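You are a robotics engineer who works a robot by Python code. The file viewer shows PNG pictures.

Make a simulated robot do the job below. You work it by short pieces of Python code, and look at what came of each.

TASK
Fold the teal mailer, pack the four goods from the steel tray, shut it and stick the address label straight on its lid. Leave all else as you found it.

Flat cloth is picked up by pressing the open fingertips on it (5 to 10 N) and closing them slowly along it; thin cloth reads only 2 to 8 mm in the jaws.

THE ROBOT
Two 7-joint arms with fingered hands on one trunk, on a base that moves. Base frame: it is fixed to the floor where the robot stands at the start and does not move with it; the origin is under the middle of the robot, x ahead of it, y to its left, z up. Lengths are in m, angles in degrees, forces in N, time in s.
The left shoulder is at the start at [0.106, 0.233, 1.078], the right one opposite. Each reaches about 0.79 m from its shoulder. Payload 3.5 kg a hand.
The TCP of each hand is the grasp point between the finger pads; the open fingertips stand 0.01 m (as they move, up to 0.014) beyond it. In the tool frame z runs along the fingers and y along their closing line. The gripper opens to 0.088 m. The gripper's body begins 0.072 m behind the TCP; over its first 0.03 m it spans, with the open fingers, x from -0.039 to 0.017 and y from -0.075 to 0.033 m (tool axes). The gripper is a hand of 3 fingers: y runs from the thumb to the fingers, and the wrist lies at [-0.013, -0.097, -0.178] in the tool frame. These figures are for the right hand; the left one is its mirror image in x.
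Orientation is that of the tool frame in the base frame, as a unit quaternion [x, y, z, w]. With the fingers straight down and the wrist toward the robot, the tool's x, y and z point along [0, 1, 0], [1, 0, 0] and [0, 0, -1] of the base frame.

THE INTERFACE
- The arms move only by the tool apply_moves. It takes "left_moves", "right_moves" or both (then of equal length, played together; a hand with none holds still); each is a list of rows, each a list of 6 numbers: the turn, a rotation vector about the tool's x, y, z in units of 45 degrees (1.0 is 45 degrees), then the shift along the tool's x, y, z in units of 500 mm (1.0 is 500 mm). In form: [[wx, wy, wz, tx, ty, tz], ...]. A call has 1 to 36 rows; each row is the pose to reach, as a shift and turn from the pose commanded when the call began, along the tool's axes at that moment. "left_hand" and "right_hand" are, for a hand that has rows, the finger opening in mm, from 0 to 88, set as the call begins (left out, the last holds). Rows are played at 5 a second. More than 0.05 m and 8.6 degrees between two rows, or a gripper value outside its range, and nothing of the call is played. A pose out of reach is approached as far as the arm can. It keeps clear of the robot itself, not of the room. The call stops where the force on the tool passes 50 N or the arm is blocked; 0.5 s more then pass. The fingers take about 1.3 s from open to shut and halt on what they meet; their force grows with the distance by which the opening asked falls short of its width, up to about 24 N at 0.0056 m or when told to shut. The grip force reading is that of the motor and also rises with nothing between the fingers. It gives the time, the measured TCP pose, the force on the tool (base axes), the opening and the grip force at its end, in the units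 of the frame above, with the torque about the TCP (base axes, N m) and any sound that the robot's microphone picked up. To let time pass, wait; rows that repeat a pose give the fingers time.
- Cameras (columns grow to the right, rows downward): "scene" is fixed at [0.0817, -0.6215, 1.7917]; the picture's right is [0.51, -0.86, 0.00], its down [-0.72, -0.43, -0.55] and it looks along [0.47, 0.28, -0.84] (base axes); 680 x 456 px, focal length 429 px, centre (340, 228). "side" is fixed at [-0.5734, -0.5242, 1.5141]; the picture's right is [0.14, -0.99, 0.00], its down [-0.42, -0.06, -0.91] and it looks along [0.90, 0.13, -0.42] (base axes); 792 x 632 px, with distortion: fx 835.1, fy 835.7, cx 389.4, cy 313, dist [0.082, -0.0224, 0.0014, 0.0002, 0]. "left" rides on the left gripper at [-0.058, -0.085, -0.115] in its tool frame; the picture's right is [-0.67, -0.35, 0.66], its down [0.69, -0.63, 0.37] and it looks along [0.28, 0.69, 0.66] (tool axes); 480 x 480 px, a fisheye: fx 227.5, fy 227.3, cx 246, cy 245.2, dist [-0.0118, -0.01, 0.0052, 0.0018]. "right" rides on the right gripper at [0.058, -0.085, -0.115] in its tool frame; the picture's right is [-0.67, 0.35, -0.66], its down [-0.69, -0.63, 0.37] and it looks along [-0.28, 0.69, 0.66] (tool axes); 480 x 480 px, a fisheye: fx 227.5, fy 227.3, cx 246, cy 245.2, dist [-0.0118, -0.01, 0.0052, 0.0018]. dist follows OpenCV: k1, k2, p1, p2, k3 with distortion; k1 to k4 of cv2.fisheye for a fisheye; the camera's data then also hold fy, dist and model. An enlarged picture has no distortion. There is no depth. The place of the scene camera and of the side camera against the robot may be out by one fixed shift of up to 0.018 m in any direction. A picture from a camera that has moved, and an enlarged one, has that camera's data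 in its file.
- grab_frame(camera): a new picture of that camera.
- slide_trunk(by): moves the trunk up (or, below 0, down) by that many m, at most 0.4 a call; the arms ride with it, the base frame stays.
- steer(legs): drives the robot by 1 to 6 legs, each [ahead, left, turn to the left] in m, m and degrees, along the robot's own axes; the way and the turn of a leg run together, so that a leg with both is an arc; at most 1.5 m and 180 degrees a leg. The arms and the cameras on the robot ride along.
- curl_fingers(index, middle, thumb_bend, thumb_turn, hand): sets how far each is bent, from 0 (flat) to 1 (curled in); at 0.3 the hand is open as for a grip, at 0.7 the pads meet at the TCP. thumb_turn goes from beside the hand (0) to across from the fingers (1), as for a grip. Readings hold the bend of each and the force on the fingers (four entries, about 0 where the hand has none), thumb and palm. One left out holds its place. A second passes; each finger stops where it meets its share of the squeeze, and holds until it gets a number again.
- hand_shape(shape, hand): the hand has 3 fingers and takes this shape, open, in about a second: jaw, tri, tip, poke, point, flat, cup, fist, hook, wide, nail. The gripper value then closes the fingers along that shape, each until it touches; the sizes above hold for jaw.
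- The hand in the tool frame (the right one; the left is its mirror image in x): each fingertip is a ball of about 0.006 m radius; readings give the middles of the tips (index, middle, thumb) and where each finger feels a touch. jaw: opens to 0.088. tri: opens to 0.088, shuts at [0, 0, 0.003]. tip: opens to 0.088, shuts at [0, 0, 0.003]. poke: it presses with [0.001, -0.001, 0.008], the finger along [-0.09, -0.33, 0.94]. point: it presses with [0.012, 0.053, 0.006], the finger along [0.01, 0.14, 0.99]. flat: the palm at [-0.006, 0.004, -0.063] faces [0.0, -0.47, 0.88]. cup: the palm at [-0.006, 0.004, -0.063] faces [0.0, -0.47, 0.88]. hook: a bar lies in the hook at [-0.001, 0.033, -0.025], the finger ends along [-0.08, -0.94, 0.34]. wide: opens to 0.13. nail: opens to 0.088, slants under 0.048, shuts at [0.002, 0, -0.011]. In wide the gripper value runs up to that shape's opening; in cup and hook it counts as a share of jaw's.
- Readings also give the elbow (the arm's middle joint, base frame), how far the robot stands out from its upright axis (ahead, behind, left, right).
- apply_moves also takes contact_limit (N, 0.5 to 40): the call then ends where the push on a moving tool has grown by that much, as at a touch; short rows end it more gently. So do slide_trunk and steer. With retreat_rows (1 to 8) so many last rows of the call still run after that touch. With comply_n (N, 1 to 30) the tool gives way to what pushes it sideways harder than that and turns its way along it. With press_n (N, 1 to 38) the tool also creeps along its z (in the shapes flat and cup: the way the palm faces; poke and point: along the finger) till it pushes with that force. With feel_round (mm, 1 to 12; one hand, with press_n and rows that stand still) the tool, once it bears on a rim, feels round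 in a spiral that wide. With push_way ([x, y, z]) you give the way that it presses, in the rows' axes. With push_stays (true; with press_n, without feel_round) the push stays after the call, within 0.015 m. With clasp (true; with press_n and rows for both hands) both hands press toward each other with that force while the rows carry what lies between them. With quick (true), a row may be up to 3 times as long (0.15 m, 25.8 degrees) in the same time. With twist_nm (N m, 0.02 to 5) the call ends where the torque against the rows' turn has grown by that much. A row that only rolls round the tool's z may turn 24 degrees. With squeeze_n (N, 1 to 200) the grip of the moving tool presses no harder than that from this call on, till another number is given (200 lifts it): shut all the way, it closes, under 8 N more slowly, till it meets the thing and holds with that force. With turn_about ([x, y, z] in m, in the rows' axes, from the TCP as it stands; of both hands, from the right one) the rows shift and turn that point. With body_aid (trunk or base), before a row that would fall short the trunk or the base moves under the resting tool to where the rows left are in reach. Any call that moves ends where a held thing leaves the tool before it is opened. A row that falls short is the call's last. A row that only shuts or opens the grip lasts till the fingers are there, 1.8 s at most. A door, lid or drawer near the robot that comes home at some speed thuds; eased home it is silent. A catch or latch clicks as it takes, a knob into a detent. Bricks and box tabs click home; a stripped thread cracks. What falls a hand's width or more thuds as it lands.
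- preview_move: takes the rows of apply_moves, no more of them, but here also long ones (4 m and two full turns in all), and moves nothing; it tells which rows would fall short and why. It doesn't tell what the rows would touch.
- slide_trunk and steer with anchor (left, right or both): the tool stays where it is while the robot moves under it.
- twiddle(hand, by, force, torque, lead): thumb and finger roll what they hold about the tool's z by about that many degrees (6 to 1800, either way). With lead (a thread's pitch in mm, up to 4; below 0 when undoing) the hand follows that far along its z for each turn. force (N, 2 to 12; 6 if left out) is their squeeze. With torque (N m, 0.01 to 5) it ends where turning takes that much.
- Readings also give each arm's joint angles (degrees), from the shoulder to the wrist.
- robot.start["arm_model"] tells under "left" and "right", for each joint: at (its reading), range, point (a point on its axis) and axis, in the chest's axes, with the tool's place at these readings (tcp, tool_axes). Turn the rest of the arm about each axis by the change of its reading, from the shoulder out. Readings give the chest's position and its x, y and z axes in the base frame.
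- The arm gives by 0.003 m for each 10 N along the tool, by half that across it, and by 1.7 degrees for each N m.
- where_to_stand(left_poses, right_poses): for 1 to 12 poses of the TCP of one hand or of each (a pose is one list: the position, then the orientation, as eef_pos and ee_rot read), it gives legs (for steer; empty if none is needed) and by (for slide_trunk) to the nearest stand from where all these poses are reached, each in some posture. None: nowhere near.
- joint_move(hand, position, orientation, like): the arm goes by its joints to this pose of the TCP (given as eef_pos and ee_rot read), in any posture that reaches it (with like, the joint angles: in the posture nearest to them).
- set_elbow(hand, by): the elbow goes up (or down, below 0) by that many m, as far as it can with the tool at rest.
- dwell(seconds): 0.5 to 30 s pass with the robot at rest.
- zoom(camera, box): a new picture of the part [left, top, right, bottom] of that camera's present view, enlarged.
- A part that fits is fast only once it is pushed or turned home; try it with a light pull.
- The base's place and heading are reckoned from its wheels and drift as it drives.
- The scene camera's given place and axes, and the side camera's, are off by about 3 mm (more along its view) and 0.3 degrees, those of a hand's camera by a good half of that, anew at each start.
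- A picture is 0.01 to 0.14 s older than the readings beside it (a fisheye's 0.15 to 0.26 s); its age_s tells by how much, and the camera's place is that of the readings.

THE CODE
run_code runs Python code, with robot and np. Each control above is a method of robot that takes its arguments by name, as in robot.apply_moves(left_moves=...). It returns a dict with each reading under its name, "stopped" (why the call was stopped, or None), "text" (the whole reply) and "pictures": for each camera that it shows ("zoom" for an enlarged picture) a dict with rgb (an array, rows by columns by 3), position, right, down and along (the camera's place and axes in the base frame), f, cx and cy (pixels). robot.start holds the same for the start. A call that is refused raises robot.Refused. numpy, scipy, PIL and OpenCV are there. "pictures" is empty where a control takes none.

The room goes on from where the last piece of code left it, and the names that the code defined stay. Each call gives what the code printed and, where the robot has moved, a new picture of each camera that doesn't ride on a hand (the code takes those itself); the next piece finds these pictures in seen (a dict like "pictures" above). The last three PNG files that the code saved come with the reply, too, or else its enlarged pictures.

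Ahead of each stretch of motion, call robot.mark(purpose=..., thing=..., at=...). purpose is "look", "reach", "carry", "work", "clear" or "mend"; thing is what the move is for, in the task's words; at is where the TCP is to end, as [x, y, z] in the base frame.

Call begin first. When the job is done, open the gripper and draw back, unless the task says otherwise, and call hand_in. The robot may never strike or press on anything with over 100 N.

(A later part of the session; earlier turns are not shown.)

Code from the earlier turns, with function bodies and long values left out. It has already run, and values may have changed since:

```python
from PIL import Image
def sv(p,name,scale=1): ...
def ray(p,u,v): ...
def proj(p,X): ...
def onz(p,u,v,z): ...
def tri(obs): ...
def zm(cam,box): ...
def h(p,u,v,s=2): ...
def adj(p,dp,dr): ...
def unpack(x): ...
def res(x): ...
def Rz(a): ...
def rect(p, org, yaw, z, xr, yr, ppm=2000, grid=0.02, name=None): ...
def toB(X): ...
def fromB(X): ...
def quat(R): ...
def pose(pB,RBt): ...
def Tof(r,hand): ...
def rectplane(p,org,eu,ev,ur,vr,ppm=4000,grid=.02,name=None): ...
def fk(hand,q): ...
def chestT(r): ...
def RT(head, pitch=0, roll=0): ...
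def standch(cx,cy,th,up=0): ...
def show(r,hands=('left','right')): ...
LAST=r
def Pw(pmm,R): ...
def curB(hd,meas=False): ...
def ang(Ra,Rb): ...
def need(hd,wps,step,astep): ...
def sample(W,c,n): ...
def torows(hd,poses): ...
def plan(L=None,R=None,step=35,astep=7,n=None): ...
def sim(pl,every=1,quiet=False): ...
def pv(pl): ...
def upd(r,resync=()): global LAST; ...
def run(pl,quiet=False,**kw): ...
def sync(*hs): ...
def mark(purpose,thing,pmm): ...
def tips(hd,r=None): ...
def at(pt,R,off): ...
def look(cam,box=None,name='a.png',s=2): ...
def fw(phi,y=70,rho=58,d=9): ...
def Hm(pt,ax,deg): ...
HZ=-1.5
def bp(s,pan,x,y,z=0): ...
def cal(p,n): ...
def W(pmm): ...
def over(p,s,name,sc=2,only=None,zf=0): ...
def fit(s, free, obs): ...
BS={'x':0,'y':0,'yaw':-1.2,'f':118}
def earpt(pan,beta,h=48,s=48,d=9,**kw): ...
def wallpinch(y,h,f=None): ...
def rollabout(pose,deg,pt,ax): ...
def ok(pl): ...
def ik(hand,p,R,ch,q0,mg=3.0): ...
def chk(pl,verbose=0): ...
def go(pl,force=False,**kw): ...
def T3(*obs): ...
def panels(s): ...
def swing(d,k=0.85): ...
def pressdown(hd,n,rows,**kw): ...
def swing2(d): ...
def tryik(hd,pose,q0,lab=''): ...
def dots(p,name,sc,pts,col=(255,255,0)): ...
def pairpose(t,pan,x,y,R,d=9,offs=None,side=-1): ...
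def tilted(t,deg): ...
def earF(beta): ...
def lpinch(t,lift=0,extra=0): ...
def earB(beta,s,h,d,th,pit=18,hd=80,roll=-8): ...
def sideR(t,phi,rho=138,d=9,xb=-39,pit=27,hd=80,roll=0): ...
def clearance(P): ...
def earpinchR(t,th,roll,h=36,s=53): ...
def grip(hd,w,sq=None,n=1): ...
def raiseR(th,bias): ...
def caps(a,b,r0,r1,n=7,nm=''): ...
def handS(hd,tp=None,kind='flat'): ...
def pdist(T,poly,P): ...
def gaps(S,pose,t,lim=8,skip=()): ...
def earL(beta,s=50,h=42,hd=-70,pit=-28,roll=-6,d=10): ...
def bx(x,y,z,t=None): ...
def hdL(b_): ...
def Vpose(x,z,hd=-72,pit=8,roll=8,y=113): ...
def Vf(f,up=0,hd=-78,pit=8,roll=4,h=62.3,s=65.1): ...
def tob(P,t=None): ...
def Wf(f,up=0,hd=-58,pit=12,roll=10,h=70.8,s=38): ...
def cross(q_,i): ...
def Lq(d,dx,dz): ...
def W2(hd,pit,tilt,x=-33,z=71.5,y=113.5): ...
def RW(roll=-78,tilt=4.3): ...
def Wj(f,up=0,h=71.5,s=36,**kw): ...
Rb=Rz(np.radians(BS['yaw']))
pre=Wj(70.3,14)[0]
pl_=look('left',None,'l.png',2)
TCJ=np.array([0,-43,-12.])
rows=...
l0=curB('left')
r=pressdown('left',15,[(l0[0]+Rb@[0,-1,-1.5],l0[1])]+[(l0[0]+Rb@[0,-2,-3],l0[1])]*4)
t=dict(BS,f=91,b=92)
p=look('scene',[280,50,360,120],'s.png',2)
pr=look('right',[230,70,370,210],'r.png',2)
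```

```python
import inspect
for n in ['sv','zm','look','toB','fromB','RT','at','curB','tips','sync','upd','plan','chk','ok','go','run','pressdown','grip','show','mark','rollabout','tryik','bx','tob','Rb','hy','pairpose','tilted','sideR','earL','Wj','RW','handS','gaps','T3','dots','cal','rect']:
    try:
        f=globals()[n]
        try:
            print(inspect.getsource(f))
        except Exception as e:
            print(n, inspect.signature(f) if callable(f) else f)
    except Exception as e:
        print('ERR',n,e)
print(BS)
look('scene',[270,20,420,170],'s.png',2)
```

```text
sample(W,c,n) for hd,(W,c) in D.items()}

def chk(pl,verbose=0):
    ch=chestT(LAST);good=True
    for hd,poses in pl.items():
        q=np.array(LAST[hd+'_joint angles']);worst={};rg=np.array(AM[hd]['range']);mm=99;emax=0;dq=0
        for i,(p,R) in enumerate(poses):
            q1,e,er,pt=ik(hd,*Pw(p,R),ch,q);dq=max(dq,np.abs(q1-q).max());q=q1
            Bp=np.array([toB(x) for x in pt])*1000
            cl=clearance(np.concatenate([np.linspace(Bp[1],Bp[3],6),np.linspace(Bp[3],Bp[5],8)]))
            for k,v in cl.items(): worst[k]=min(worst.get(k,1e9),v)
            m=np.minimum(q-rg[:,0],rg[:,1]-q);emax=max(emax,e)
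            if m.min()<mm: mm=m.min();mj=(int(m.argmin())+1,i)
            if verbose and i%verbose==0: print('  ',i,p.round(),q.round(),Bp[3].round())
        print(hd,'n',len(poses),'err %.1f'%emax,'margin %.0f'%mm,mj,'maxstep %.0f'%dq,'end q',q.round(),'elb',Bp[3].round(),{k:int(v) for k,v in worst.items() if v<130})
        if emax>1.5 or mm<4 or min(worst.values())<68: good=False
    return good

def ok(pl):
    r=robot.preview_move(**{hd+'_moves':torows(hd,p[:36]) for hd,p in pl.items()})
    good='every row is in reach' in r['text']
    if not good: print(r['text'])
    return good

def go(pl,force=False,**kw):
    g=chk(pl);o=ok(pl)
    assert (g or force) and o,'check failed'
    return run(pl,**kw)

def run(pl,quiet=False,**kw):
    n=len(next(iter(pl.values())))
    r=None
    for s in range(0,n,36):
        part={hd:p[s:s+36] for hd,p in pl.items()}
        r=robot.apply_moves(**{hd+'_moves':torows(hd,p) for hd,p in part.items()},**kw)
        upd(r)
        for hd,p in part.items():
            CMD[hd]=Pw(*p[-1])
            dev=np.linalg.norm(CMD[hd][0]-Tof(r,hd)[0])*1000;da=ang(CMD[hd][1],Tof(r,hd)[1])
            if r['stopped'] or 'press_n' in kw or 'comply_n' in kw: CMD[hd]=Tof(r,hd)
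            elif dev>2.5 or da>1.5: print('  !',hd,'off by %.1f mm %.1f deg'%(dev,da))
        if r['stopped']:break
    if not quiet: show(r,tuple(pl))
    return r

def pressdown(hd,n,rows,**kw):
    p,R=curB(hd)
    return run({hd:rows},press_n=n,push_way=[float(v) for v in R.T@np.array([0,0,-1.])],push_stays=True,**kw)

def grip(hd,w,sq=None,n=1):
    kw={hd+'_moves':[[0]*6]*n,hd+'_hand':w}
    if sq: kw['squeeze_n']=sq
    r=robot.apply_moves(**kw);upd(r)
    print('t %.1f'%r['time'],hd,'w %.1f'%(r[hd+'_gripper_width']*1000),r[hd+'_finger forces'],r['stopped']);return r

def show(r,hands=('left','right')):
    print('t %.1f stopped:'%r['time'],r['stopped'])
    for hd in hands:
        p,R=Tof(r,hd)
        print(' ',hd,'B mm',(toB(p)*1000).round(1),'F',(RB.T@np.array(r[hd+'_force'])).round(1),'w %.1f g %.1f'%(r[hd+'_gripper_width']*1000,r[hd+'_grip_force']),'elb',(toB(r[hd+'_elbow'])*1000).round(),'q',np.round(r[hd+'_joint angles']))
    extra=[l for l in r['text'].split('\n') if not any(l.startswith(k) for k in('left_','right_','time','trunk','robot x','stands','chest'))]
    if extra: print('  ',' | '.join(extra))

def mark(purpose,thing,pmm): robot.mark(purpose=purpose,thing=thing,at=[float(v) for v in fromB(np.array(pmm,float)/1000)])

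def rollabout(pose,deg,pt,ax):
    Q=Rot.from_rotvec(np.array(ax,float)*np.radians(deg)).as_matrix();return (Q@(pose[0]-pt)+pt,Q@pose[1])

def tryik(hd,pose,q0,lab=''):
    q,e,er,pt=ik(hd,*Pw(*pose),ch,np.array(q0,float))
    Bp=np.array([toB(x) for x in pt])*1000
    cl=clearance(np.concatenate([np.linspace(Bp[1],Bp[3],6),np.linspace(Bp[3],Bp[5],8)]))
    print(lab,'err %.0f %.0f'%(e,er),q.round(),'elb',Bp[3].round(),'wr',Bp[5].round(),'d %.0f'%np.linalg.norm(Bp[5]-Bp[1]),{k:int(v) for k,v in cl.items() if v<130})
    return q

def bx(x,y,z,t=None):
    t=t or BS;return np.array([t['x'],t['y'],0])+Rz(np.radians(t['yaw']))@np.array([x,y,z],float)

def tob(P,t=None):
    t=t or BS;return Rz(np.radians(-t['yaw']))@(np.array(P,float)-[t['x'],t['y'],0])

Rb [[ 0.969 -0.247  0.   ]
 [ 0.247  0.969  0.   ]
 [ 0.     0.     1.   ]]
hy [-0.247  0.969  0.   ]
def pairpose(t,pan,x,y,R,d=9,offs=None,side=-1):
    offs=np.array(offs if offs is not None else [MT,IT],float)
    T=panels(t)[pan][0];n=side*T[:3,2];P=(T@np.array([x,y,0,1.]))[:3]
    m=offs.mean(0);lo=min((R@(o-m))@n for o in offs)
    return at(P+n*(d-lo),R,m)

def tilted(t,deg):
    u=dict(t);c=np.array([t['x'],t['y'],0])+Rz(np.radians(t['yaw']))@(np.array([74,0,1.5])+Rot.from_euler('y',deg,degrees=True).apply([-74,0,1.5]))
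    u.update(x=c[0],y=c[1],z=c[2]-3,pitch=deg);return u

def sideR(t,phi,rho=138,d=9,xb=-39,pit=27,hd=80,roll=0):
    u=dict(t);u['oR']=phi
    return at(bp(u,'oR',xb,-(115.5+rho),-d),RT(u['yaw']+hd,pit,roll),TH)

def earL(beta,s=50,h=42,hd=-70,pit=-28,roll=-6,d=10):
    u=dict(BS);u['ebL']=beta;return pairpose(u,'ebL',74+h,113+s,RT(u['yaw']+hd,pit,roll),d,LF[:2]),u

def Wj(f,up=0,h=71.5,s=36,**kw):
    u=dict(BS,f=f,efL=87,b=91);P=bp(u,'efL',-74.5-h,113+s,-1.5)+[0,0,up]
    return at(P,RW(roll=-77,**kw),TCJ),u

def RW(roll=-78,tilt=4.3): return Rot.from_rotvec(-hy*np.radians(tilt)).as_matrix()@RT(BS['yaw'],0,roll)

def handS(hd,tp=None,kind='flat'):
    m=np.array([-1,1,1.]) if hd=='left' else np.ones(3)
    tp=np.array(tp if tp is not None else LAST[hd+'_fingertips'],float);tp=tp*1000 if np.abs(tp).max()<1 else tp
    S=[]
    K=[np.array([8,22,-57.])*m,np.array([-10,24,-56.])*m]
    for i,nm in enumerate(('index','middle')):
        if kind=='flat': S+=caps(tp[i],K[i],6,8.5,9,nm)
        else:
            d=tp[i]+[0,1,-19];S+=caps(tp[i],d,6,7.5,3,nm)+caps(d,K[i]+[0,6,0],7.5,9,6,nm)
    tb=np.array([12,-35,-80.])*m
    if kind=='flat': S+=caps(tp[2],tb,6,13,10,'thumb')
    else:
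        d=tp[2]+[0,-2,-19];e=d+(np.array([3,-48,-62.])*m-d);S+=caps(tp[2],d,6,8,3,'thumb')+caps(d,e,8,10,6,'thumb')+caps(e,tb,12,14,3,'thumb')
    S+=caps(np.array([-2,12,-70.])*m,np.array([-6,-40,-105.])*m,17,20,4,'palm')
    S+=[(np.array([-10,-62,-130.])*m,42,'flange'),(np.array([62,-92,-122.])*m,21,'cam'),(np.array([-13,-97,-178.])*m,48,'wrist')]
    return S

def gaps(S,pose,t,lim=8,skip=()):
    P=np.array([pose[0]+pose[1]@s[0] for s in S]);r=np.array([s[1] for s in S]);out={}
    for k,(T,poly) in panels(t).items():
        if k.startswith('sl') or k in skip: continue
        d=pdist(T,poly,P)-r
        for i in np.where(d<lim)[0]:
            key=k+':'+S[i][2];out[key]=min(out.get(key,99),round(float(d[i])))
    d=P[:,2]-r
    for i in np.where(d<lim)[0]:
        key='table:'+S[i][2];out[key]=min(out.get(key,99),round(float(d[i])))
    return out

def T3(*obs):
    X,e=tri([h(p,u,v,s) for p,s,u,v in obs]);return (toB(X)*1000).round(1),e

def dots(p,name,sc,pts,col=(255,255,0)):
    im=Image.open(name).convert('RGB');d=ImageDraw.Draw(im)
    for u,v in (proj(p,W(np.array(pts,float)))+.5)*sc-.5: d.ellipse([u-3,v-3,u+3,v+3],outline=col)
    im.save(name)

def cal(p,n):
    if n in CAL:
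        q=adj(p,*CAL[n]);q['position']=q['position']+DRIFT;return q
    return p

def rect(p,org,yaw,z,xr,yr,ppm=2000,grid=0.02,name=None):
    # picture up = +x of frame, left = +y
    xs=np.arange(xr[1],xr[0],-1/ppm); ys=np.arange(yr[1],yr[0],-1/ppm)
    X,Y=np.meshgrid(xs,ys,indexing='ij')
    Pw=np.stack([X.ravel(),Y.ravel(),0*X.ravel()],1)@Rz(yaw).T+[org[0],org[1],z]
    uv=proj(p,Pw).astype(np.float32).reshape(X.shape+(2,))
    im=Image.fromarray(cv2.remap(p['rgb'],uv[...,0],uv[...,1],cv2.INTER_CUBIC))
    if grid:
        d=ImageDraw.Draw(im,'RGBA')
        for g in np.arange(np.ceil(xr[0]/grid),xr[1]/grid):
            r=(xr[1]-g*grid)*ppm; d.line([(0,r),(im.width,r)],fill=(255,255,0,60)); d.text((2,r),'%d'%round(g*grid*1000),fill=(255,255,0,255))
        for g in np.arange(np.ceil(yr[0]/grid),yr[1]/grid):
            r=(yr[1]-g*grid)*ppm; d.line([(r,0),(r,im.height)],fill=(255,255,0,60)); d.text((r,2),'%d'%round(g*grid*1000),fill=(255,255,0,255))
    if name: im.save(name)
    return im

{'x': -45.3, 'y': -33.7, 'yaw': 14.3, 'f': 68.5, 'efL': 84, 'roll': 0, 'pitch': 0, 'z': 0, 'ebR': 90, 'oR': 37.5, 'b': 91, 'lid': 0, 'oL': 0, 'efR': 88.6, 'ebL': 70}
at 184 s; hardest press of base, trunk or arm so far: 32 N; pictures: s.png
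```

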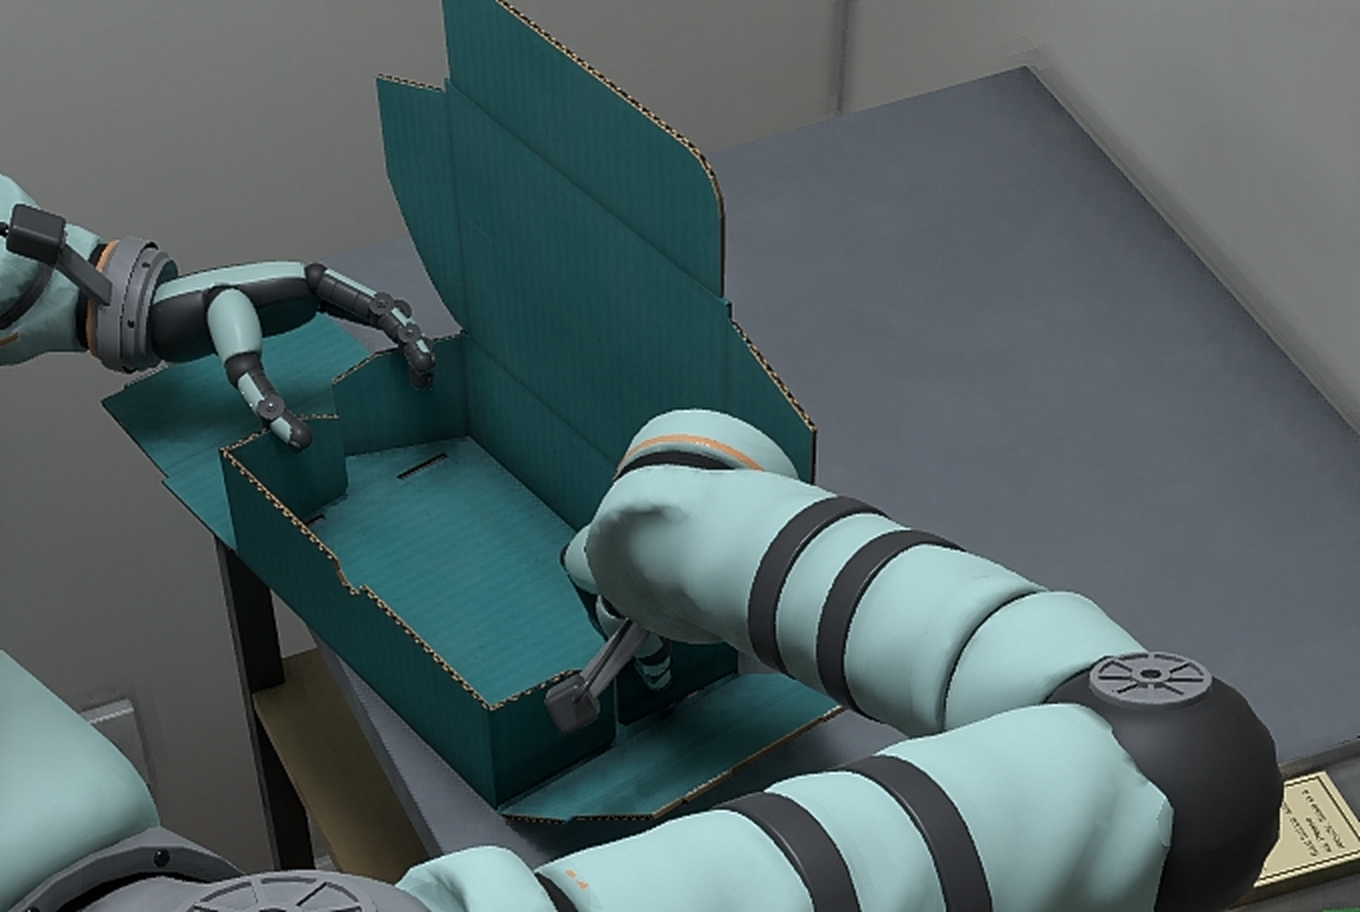

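```python
print(LAST['text'])
for n in ['TH','TJ','FT','MT','IT','TCJ','LF']: print(n,globals().get(n))
pl_=robot.grab_frame(camera='left')['pictures']['left'];pr_=robot.grab_frame(camera='right')['pictures']['right']
im=Image.fromarray(np.concatenate([pl_['rgb'],pr_['rgb']],1)).resize((1920,960),Image.LANCZOS);im.save('h.png')
ps=robot.grab_frame(camera='side')['pictures']['side'];Image.fromarray(ps['rgb']).resize((1188,948),Image.LANCZOS).save('side.png')
ps=robot.grab_frame(camera='scene')['pictures']['scene'];Image.fromarray(ps['rgb']).resize((1360,912),Image.LANCZOS).save('scene.png')
```

```text
time: 182.8
left_eef_pos: [0.9302, 0.0589, 0.9195]
left_ee_rot: [0.66, 0.425, -0.49, 0.379]
left_force: [0.7, -0.4, 10.0]
left_mean force: [0.69, 0.48, 15.22]
left_still pressing with: 15
left_ft_torque: [0.13, -0.09, 0.03]
left_gripper_width: 0.0644
left_grip_force: 4.8
left_shape: fingers
left_bend: [0.4, 0.39, 0.39, 0.96]
left_finger forces: [0.1, 5.3, 0.0, 0.0, 4.9, 0.1]
left_fingertips: [[-0.0055, 0.0388, 0.0028], [0.0061, 0.039, 0.0035], [-0.005, -0.0399, 0.0028]]
left_touch: [-, [0.0112, 0.0494, -0.0159], [0.0015, -0.0421, -0.014]]
left_joint angles: [11.2, 46.9, -7.1, 90.3, 142.5, -57.5, 9.2]
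left_elbow: [0.6271, 0.3511, 0.9656]
right_eef_pos: [0.8749, -0.1458, 0.8829]
right_ee_rot: [0.248, 0.96, -0.031, 0.128]
right_force: [-0.5, -0.6, 3.0]
right_mean force: [1.03, -0.24, 1.87]
right_ft_torque: [0.0, -0.02, 0.02]
right_gripper_width: 0.0
right_grip_force: 23.7
right_shape: jaw
right_bend: [0.7, 0.71, 0.71, 1.0]
right_finger forces: [14.9, 9.3, 0.0, 0.0, 24.4, 0.1]
right_fingertips: [[0.0049, 0.0028, 0.0044], [-0.0093, 0.0048, 0.0018], [-0.0007, -0.0046, 0.0011]]
right_touch: [[0.0045, 0.001, 0.0036], [-0.0085, 0.0008, 0.0021], [-0.0013, -0.0018, 0.0018]]
right_joint angles: [84.1, 36.8, -88.3, 101.6, 65.6, -45.8, 29.9]
right_elbow: [0.6701, -0.4575, 1.1491]
left joints allow a turn about the tool's z of: [60.0, -130.0]
trunk travel left (down, up): [-0.251, 0.204]
robot x, y, heading: [0.4111, -0.0601, -15.1]
stands out: [0.536, 0.258, 0.525, 0.377]
chest position: [0.4141, -0.0605, 1.1737]
chest axes: [[0.9596, -0.258, -0.1123], [0.2596, 0.9657, -0.0006], [0.1086, -0.0286, 0.9937]]
hardest press of base, trunk or arm so far: 32 N
stops so far: 1
TH [  0.6 -28.7 -11.5]
TJ [ -0.3 -49.7   0.8]
FT [ 2.  49.5  2.4]
MT [ -9.6  88.7 -15.8]
IT [  9.9  80.5 -20.3]
TCJ [  0. -43. -12.]
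LF [[ -9.9  80.9 -20.7]
 [  9.3  89.2 -16.5]
 [-28.3  50.4 -41.3]]
at 184 s; hardest press of base, trunk or arm so far: 32 N; pictures: h.png, side.png, scene.png
```

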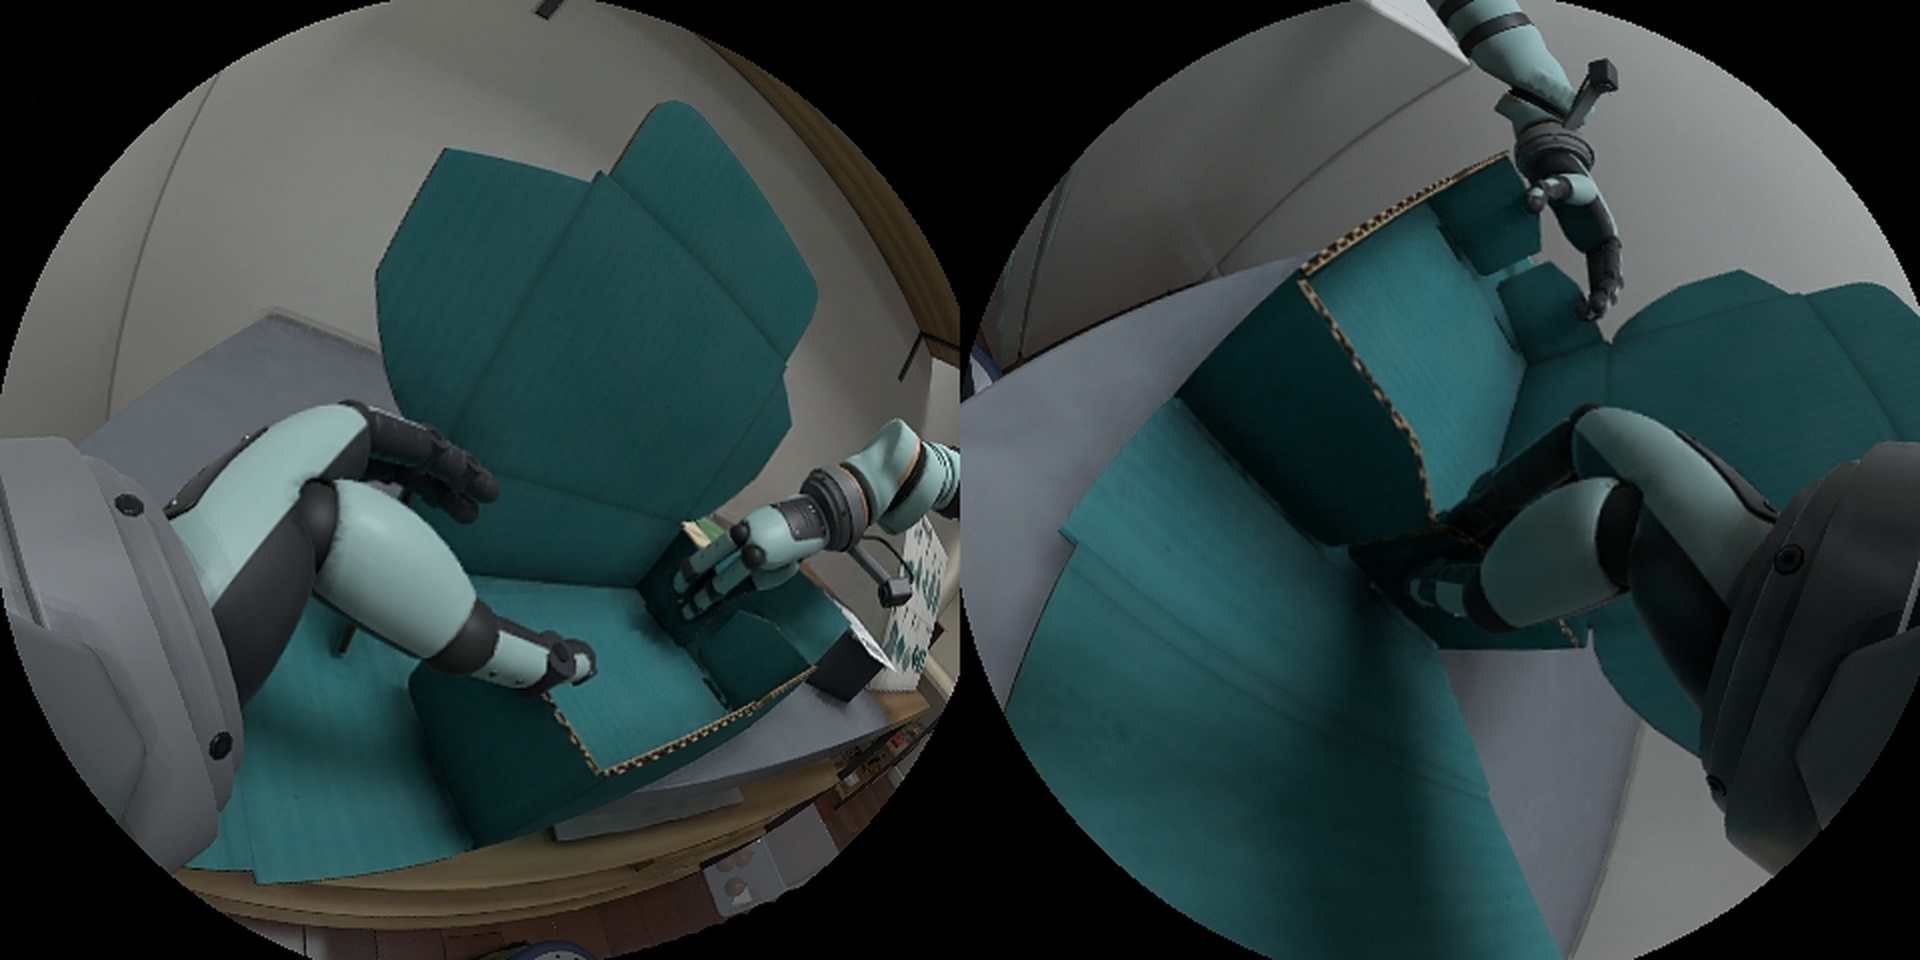

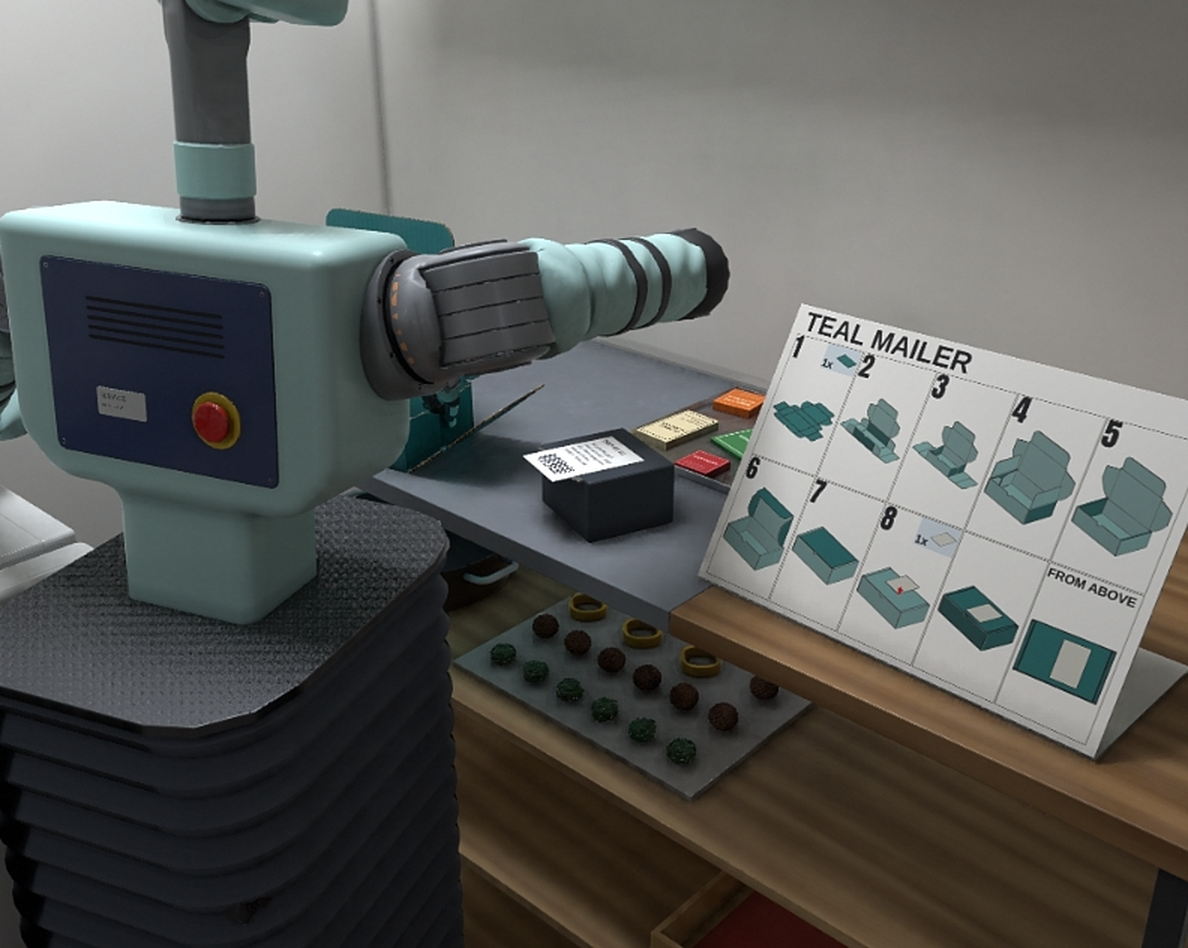

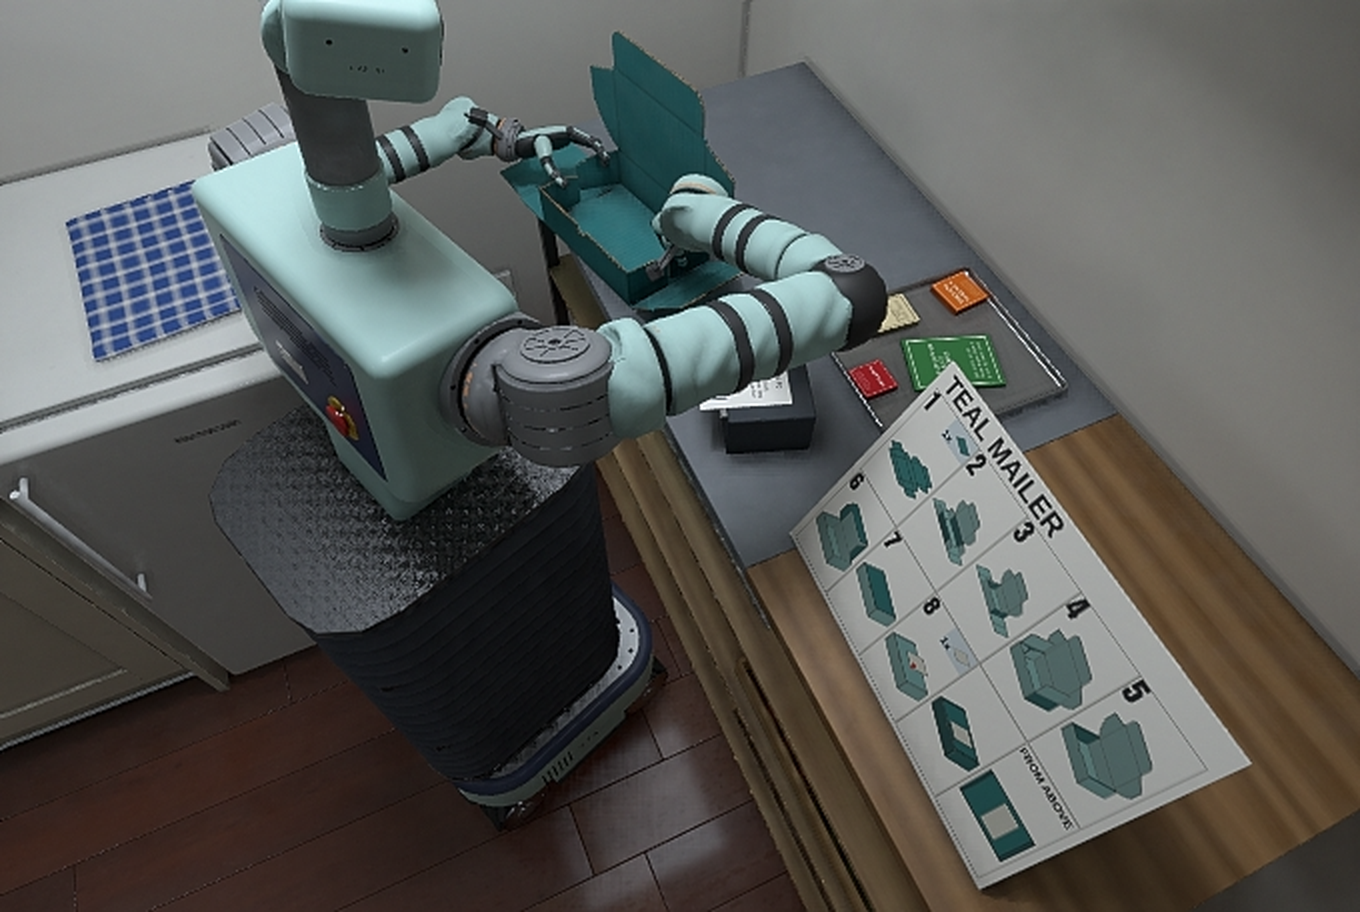

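```python
r=robot.dwell(seconds=0.5);upd(r);show(r)
print(r['left_finger forces'],r['left_touch'],r.get('left_still pressing with'),r['right_finger forces'])
p,R=curB('left',True)
for t in r['left_touch']:
    if t is not None and not isinstance(t,str): print(tob(p+R@np.array(t)*1000).round(1))
print([tob(t).round(1) for t in tips('left')])
print([tob(t).round(1) for t in tips('right')])
```

```text
t 184.1 stopped: None
  left B mm [-70.6  64.5  70.1] F [ 0.5  0.3 19.5] w 64.2 g 8.6 elb [-487.  133.  115.] q [ 11.  47.  -7.  90. 142. -58.   9.]
  right B mm [   0.9 -133.4   32.1] F [0.5 0.6 0. ] w 0.0 g 23.7 elb [   8. -505.  295.] q [ 84.  37. -88. 102.  66. -46.  30.]
   hardest press of base, trunk or arm so far: 32 N | stops so far: 1
[0.0, 11.8, 0.0, 0.0, 7.0, 0.0] [None, [0.0138, 0.0489, -0.0175], [0.004, -0.0418, -0.0106]] 15 [14.3, 10.0, 0.0, 0.0, 24.0, 0.0]
[ 49.3 121.5  65.3]
[-41.8 112.8  64.9]
[array([37.9, 97.2, 78.3]), array([ 40.1, 101.2,  63.5]), array([-40. ,  98.1,  67. ])]
[array([  17. , -104.7,   26.6]), array([  30.2, -104.7,   32.8]), array([  20.4, -112.7,   31.2])]
at 184 s; hardest press of base, trunk or arm so far: 32 N; pictures: scene, side
```

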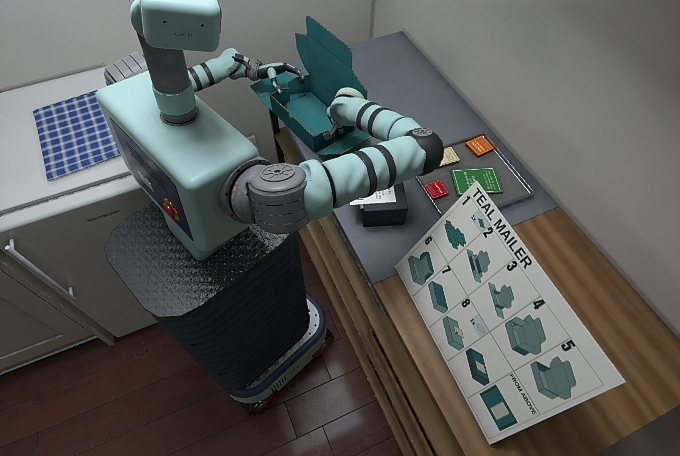

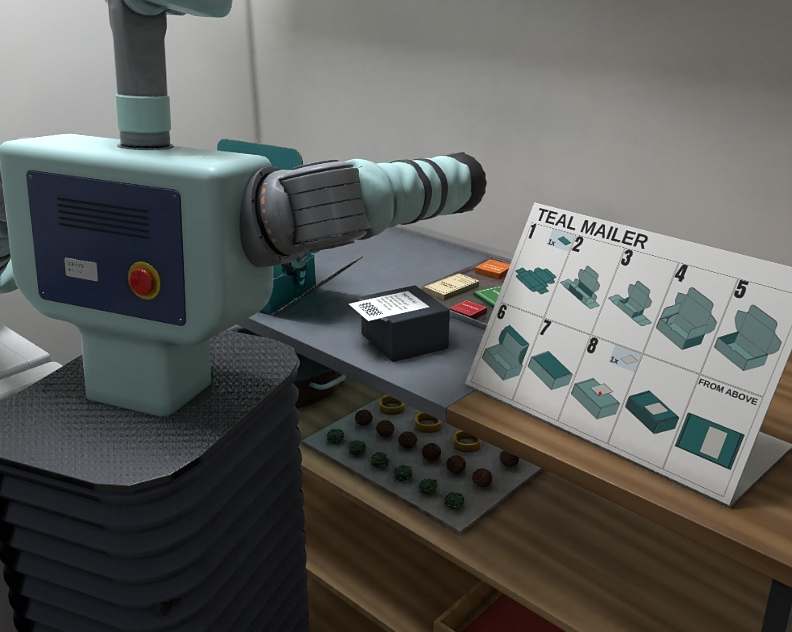

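```python
BS.update(f=91,b=91,oR=39,efL=85,ebL=70,efR=88,ebR=88)
p=look('scene',[270,20,420,170],'s.png',2);over(p,BS,'s.png',2)
q=cal(pr_,'right');over(q,BS,'r.png',2)
q=cal(pl_,'left');over(q,BS,'l.png',2)
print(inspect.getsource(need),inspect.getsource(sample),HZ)
```

```text
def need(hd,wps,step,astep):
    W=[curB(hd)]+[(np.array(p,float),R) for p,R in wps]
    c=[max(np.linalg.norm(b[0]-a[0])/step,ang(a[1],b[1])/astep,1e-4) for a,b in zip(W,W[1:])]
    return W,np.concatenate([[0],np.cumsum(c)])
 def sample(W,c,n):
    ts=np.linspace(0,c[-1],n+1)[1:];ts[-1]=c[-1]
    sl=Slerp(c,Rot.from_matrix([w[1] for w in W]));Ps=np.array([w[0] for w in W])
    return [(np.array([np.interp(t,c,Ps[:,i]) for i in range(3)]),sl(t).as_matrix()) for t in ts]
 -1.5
at 184 s; hardest press of base, trunk or arm so far: 32 N; pictures: s.png, r.png, l.png
```

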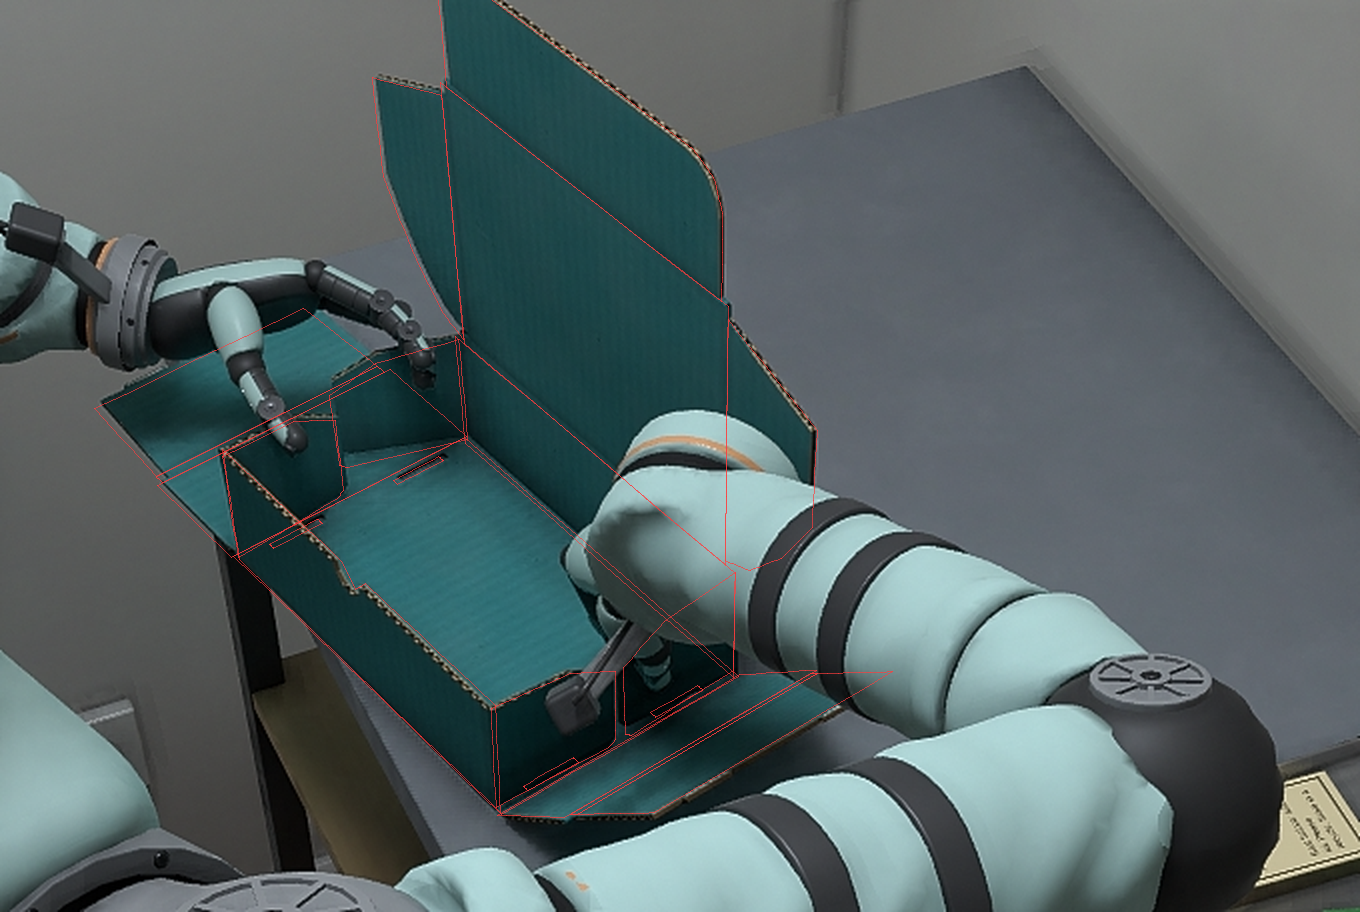

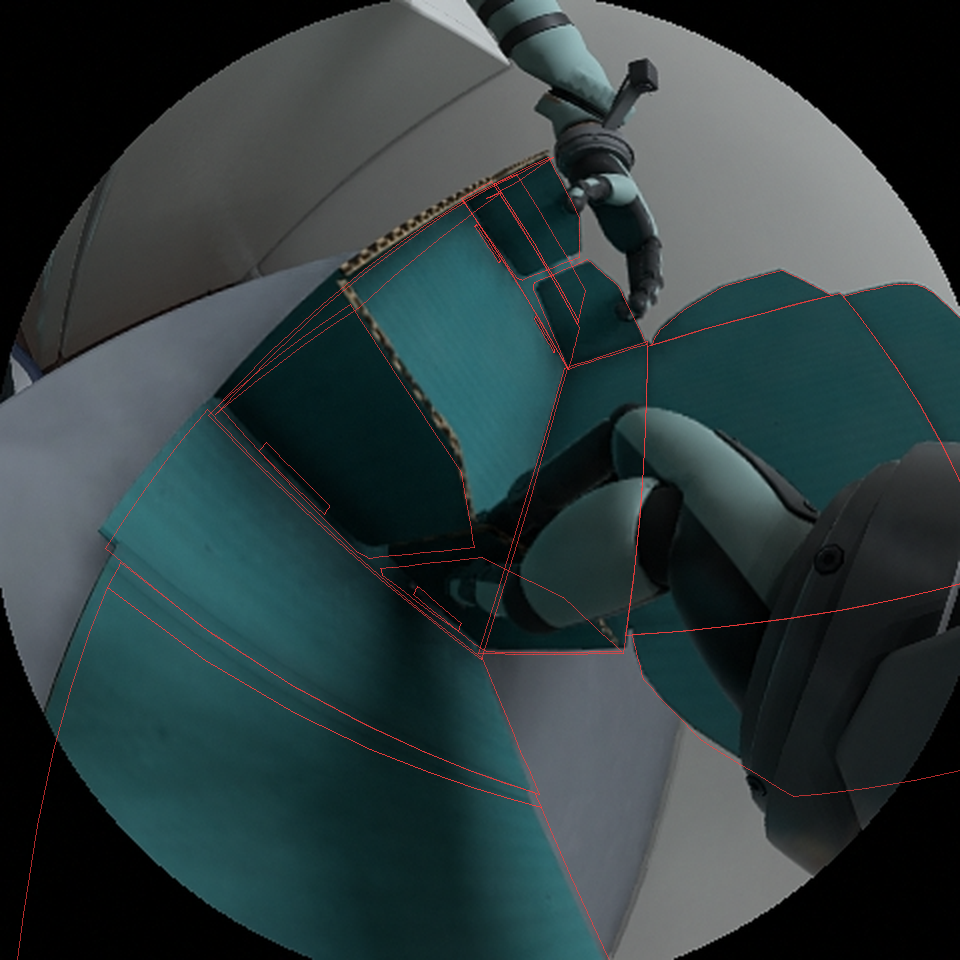

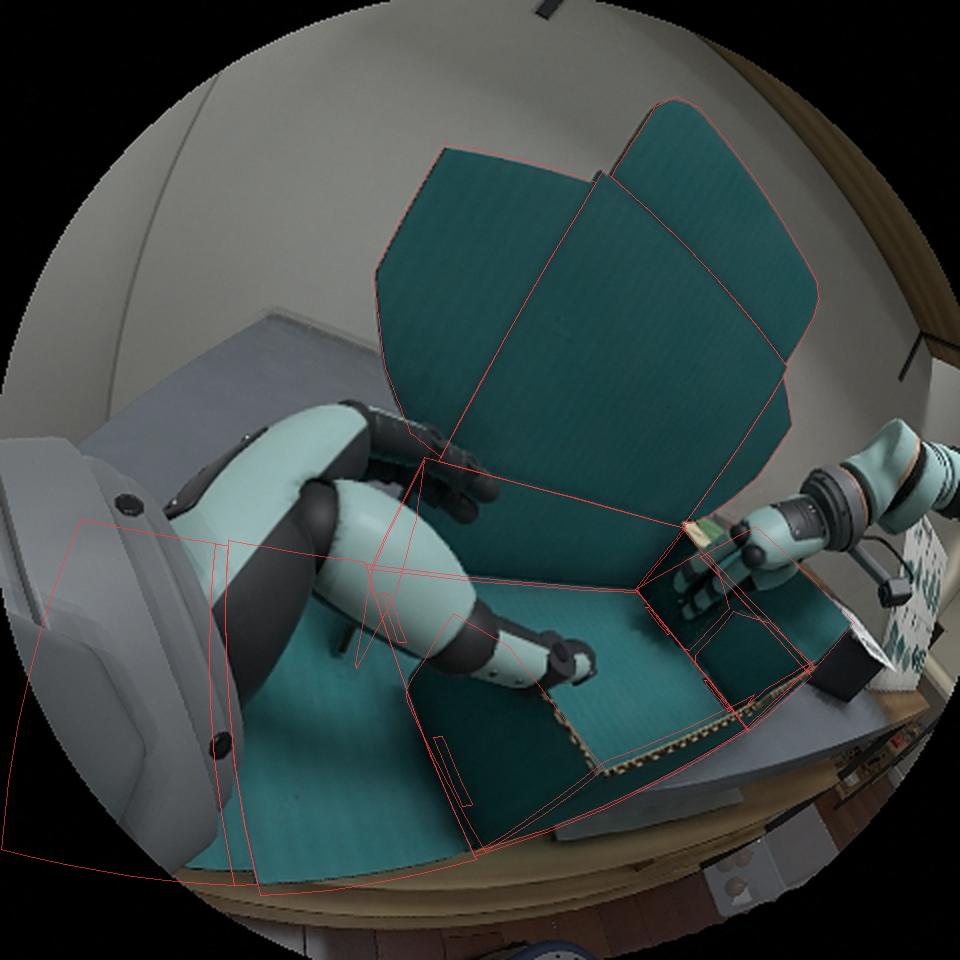

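```python
qr=cal(pr_,'right');ql=cal(pl_,'left')
t=dict(BS)
obs=[(qr,2,'oR',-76,-186.5,0,101,529),(qr,2,'oR',75.5,-186.5,0,535,787),(qr,2,'b',142.5,-113,-1.5,626,648),(qr,2,'f',-144.5,-113,-1.5,342,273),(qr,2,'b',142.5,113,0,648,344),(qr,2,'b',75.5,113,0,566,367),
     (ql,2,'b',75.5,-111.5,0,637,589),(ql,2,'f',-144.5,113,-1.5,600,773),(ql,2,'f',-144.5,-113,-1.5,814,668),(ql,2,'lid',288.5,105.5,0,600,172),(ql,2,'oL',-76,186.5,0,256,883)]
fit(t,['x','y','yaw','oR','b','f'],obs)
```

```text
{'x': -45.6, 'y': -31.9, 'yaw': 13.6, 'oR': 38.6, 'b': 90.9, 'f': 88.7} res [0.8 2.  1.5 1.9 1.  2.  3.1 0.6 3.4 1.2 2.8]
at 184 s; hardest press of base, trunk or arm so far: 32 N; pictures: none, as the robot has not moved
```

```python
BS.update(x=-45.6,y=-32.2,yaw=13.7,oR=38.6,b=91,f=89.5,ebR=82)
def jawtips(w): 
    h_=w/2+6;return np.array([[5,h_-0.3,4],[-9,h_+0.3,4],[0,-h_,3.]])
def pushO(phi,r,pit,roll=-8,w=50,xb=0,hd=90,t=None):
    u=dict(t or BS,oR=phi);R=RT(u['yaw']+hd,pit,roll);tp=jawtips(w);S=[s for s in handS('right',tp,'jaw') if s[2] in('index','middle')]
    T,poly=panels(u)['iR']
    for d in np.arange(6,50,0.5):
        pose=at(bp(u,'oR',xb,-(115.5+r),-d),R,tp[:2].mean(0))
        P=np.array([pose[0]+R@s[0] for s in S])
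        if (pdist(T,poly,P)-np.array([s[1] for s in S])).min()>=0: break
    return pose,u,d
S50=handS('right',jawtips(50),'jaw')
ch=chestT(LAST);q=LAST['right_joint angles']
for phi,r,pit in[(33,128,20),(39,128,20),(50,128,20),(60,128,20),(70,126,20),(80,124,20),(90,122,20)]:
    pose,u,d=pushO(phi,r,pit)
    print(phi,d,tob(pose[0]).round(),gaps(S50,pose,u,15));q=tryik('right',pose,q)
```

```text
33 26.5 [  -3. -267.   43.] {'iR:index': 1, 'iR:middle': 0}
 err 0 0 [ 58.  69. -72. 111. 127. -26. -58.] elb [ -49. -698.  275.] wr [  39. -443.  177.] d 379 {'disp': 101, 'card': 68}
39 22.0 [  -3. -258.   59.] {'iR:index': 0, 'iR:middle': 0}
 err 0 0 [ 62.  69. -74. 113. 125. -25. -53.] elb [ -43. -694.  287.] wr [  37. -434.  193.] d 372 {'disp': 116, 'card': 77}
50 18.5 [  -3. -241.   81.] {'iR:index': 1, 'iR:middle': 0}
 err 0 0 [ 67.  69. -77. 115. 121. -24. -46.] elb [ -34. -683.  303.] wr [  33. -418.  215.] d 366 {'card': 89}
60 15.0 [  -3. -222.   98.] {'iR:index': 1, 'iR:middle': 0}
 err 0 0 [ 73.  67. -80. 115. 117. -22. -39.] elb [ -25. -668.  318.] wr [  28. -399.  232.] d 362 {'card': 99}
70 12.0 [  -3. -199.  109.] {'iR:index': 1, 'iR:middle': 0}
 err 0 0 [ 79.  64. -84. 115. 112. -20. -31.] elb [ -15. -647.  331.] wr [  23. -376.  243.] d 363 {'card': 108}
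80 9.5 [  -3. -175.  115.] {'iR:index': 1, 'iR:middle': 0}
 err 0 0 [ 84.  61. -88. 114. 106. -17. -24.] elb [  -6. -625.  341.] wr [  18. -354.  249.] d 367 {'card': 115}
90 9.5 [  -3. -154.  116.] {'iR:index': 0, 'iR:middle': 1}
 err 0 0 [ 87.  57. -90. 113. 100. -15. -16.] elb [  -0. -603.  347.] wr [  12. -333.  250.] d 373 {'card': 119}
at 184 s; hardest press of base, trunk or arm so far: 32 N; pictures: none, as the robot has not moved
```

```python
for pit,hd,roll in[(10,90,-8),(10,80,-8),(12,80,-15),(10,75,-5),(5,85,-10)]:
    q=LAST['right_joint angles'];print(pit,hd,roll)
    for phi,r in[(60,130),(35,136),(39,136)]:
        pose,u,d=pushO(phi,r,pit,roll=roll,hd=hd)
        q=tryik('right',pose,q,'%d %.0f %s'%(phi,d,tob(pose[0]).round()))
```

```text
10 90 -8
60 18 [  -3. -226.  104.] err 0 0 [ 72.  65. -72. 116. 103. -40. -15.] elb [ -20. -658.  311.] wr [  23. -378.  262.] d 359 {'card': 106}
35 24 [  -3. -271.   59.] err 0 0 [ 63.  69. -71. 115. 107. -37. -29.] elb [ -40. -690.  290.] wr [  34. -422.  218.] d 365 {'card': 87}
39 22 [  -3. -265.   69.] err 0 0 [ 64.  69. -71. 115. 107. -37. -27.] elb [ -37. -686.  295.] wr [  33. -416.  228.] d 362 {'card': 91}
10 80 -8
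60 19 [  -8. -226.  104.] err 0 0 [ 83.  67. -86. 122.  78. -30.  15.] elb [ -18. -653.  350.] wr [  -4. -380.  262.] d 334 {'card': 125}
35 24 [  -8. -270.   59.] err 0 0 [ 77.  72. -90. 121.  78. -22.   2.] elb [ -32. -682.  337.] wr [   7. -424.  217.] d 339 {'card': 107}
39 24 [  -8. -265.   68.] err 0 0 [ 78.  72. -90. 122.  79. -23.   4.] elb [ -31. -679.  341.] wr [   6. -419.  227.] d 337 {'card': 111}
12 80 -15
60 18 [  -8. -225.  102.] err 0 0 [ 77.  67. -82. 127.  59. -34.  28.] elb [ -22. -663.  331.] wr [ -26. -386.  253.] d 315 {'card': 124}
35 24 [  -8. -270.   58.] err 0 0 [ 70.  72. -85. 125.  53. -24.  21.] elb [ -40. -694.  318.] wr [ -15. -429.  209.] d 321 {'card': 110}
39 22 [  -8. -264.   68.] err 0 0 [ 71.  72. -84. 126.  54. -26.  22.] elb [ -38. -691.  323.] wr [ -16. -424.  219.] d 318 {'card': 114}
10 75 -5
60 20 [ -10. -226.  103.] err 0 0 [ 78.  67. -80. 123.  77. -35.  22.] elb [ -20. -658.  334.] wr [  -8. -380.  262.] d 330 {'card': 121}
35 25 [ -10. -270.   59.] err 0 0 [ 72.  71. -84. 122.  75. -27.  11.] elb [ -36. -688.  322.] wr [   3. -423.  217.] d 336 {'card': 106}
39 24 [ -10. -265.   68.] err 0 0 [ 73.  71. -83. 123.  76. -28.  12.] elb [ -34. -686.  326.] wr [   1. -418.  227.] d 333 {'card': 109}
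5 85 -10
60 20 [  -5. -227.  106.] err 0 0 [ 84.  65. -84. 120.  88. -37.   5.] elb [ -14. -644.  351.] wr [   2. -367.  274.] d 342 {'card': 125}
35 26 [  -5. -272.   60.] err 0 0 [ 76.  70. -86. 120.  87. -31.  -6.] elb [ -29. -676.  333.] wr [  12. -411.  228.] d 345 {'card': 107}
39 24 [  -5. -266.   70.] err 0 0 [ 78.  70. -86. 120.  88. -32.  -4.] elb [ -27. -672.  338.] wr [  11. -406.  239.] d 342 {'card': 111}
at 184 s; hardest press of base, trunk or arm so far: 32 N; pictures: none, as the robot has not moved
```

```python
sync('right')
c=curB('right')
pB,u,d=pushO(35,136,12,roll=-10,hd=84)
Rm=RT(BS['yaw']+84,6,-12)
wp=[(c[0]+[0,0,1],c[1]),(bx(16,-116,72),RT(BS['yaw']+83,2,-14)),(bx(10,-150,108),Rm),(bx(3,-215,120),RT(BS['yaw']+84,9,-11)),(bx(-4,-268,104),pB[1]),(pB[0]+bx(0,-4,14)-bx(0,0,0),pB[1]),pB]
pl=plan(R=wp[1:],step=26)
pl['right']=[wp[0]]+pl['right']
for p_ in pl['right']: print(tob(p_[0]).round(),gaps(S50,p_,BS,8))
print(chk(pl),ok(pl))
```

```text
[  21. -109.   33.] {'oR:thumb': -1}
[  18. -114.   57.] {}
[  15. -124.   80.] {}
[  12. -141.   99.] {}
[   9. -163.  110.] {}
[   6. -188.  115.] {}
[   3. -213.  120.] {}
[  -0. -238.  113.] {}
[  -3. -263.  106.] {}
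[  -5. -272.   84.] {'iR:index': 6, 'iR:middle': 7}
[  -6. -270.   59.] {'iR:index': 7, 'iR:middle': 7}
right n 11 err 0.0 margin 22 (4, 8) maxstep 10 end q [ 73.  72. -86. 120.  87. -21. -12.] elb [ -36. -688.  326.] {'card': 101}
True True
at 184 s; hardest press of base, trunk or arm so far: 32 N; pictures: scene, side
```

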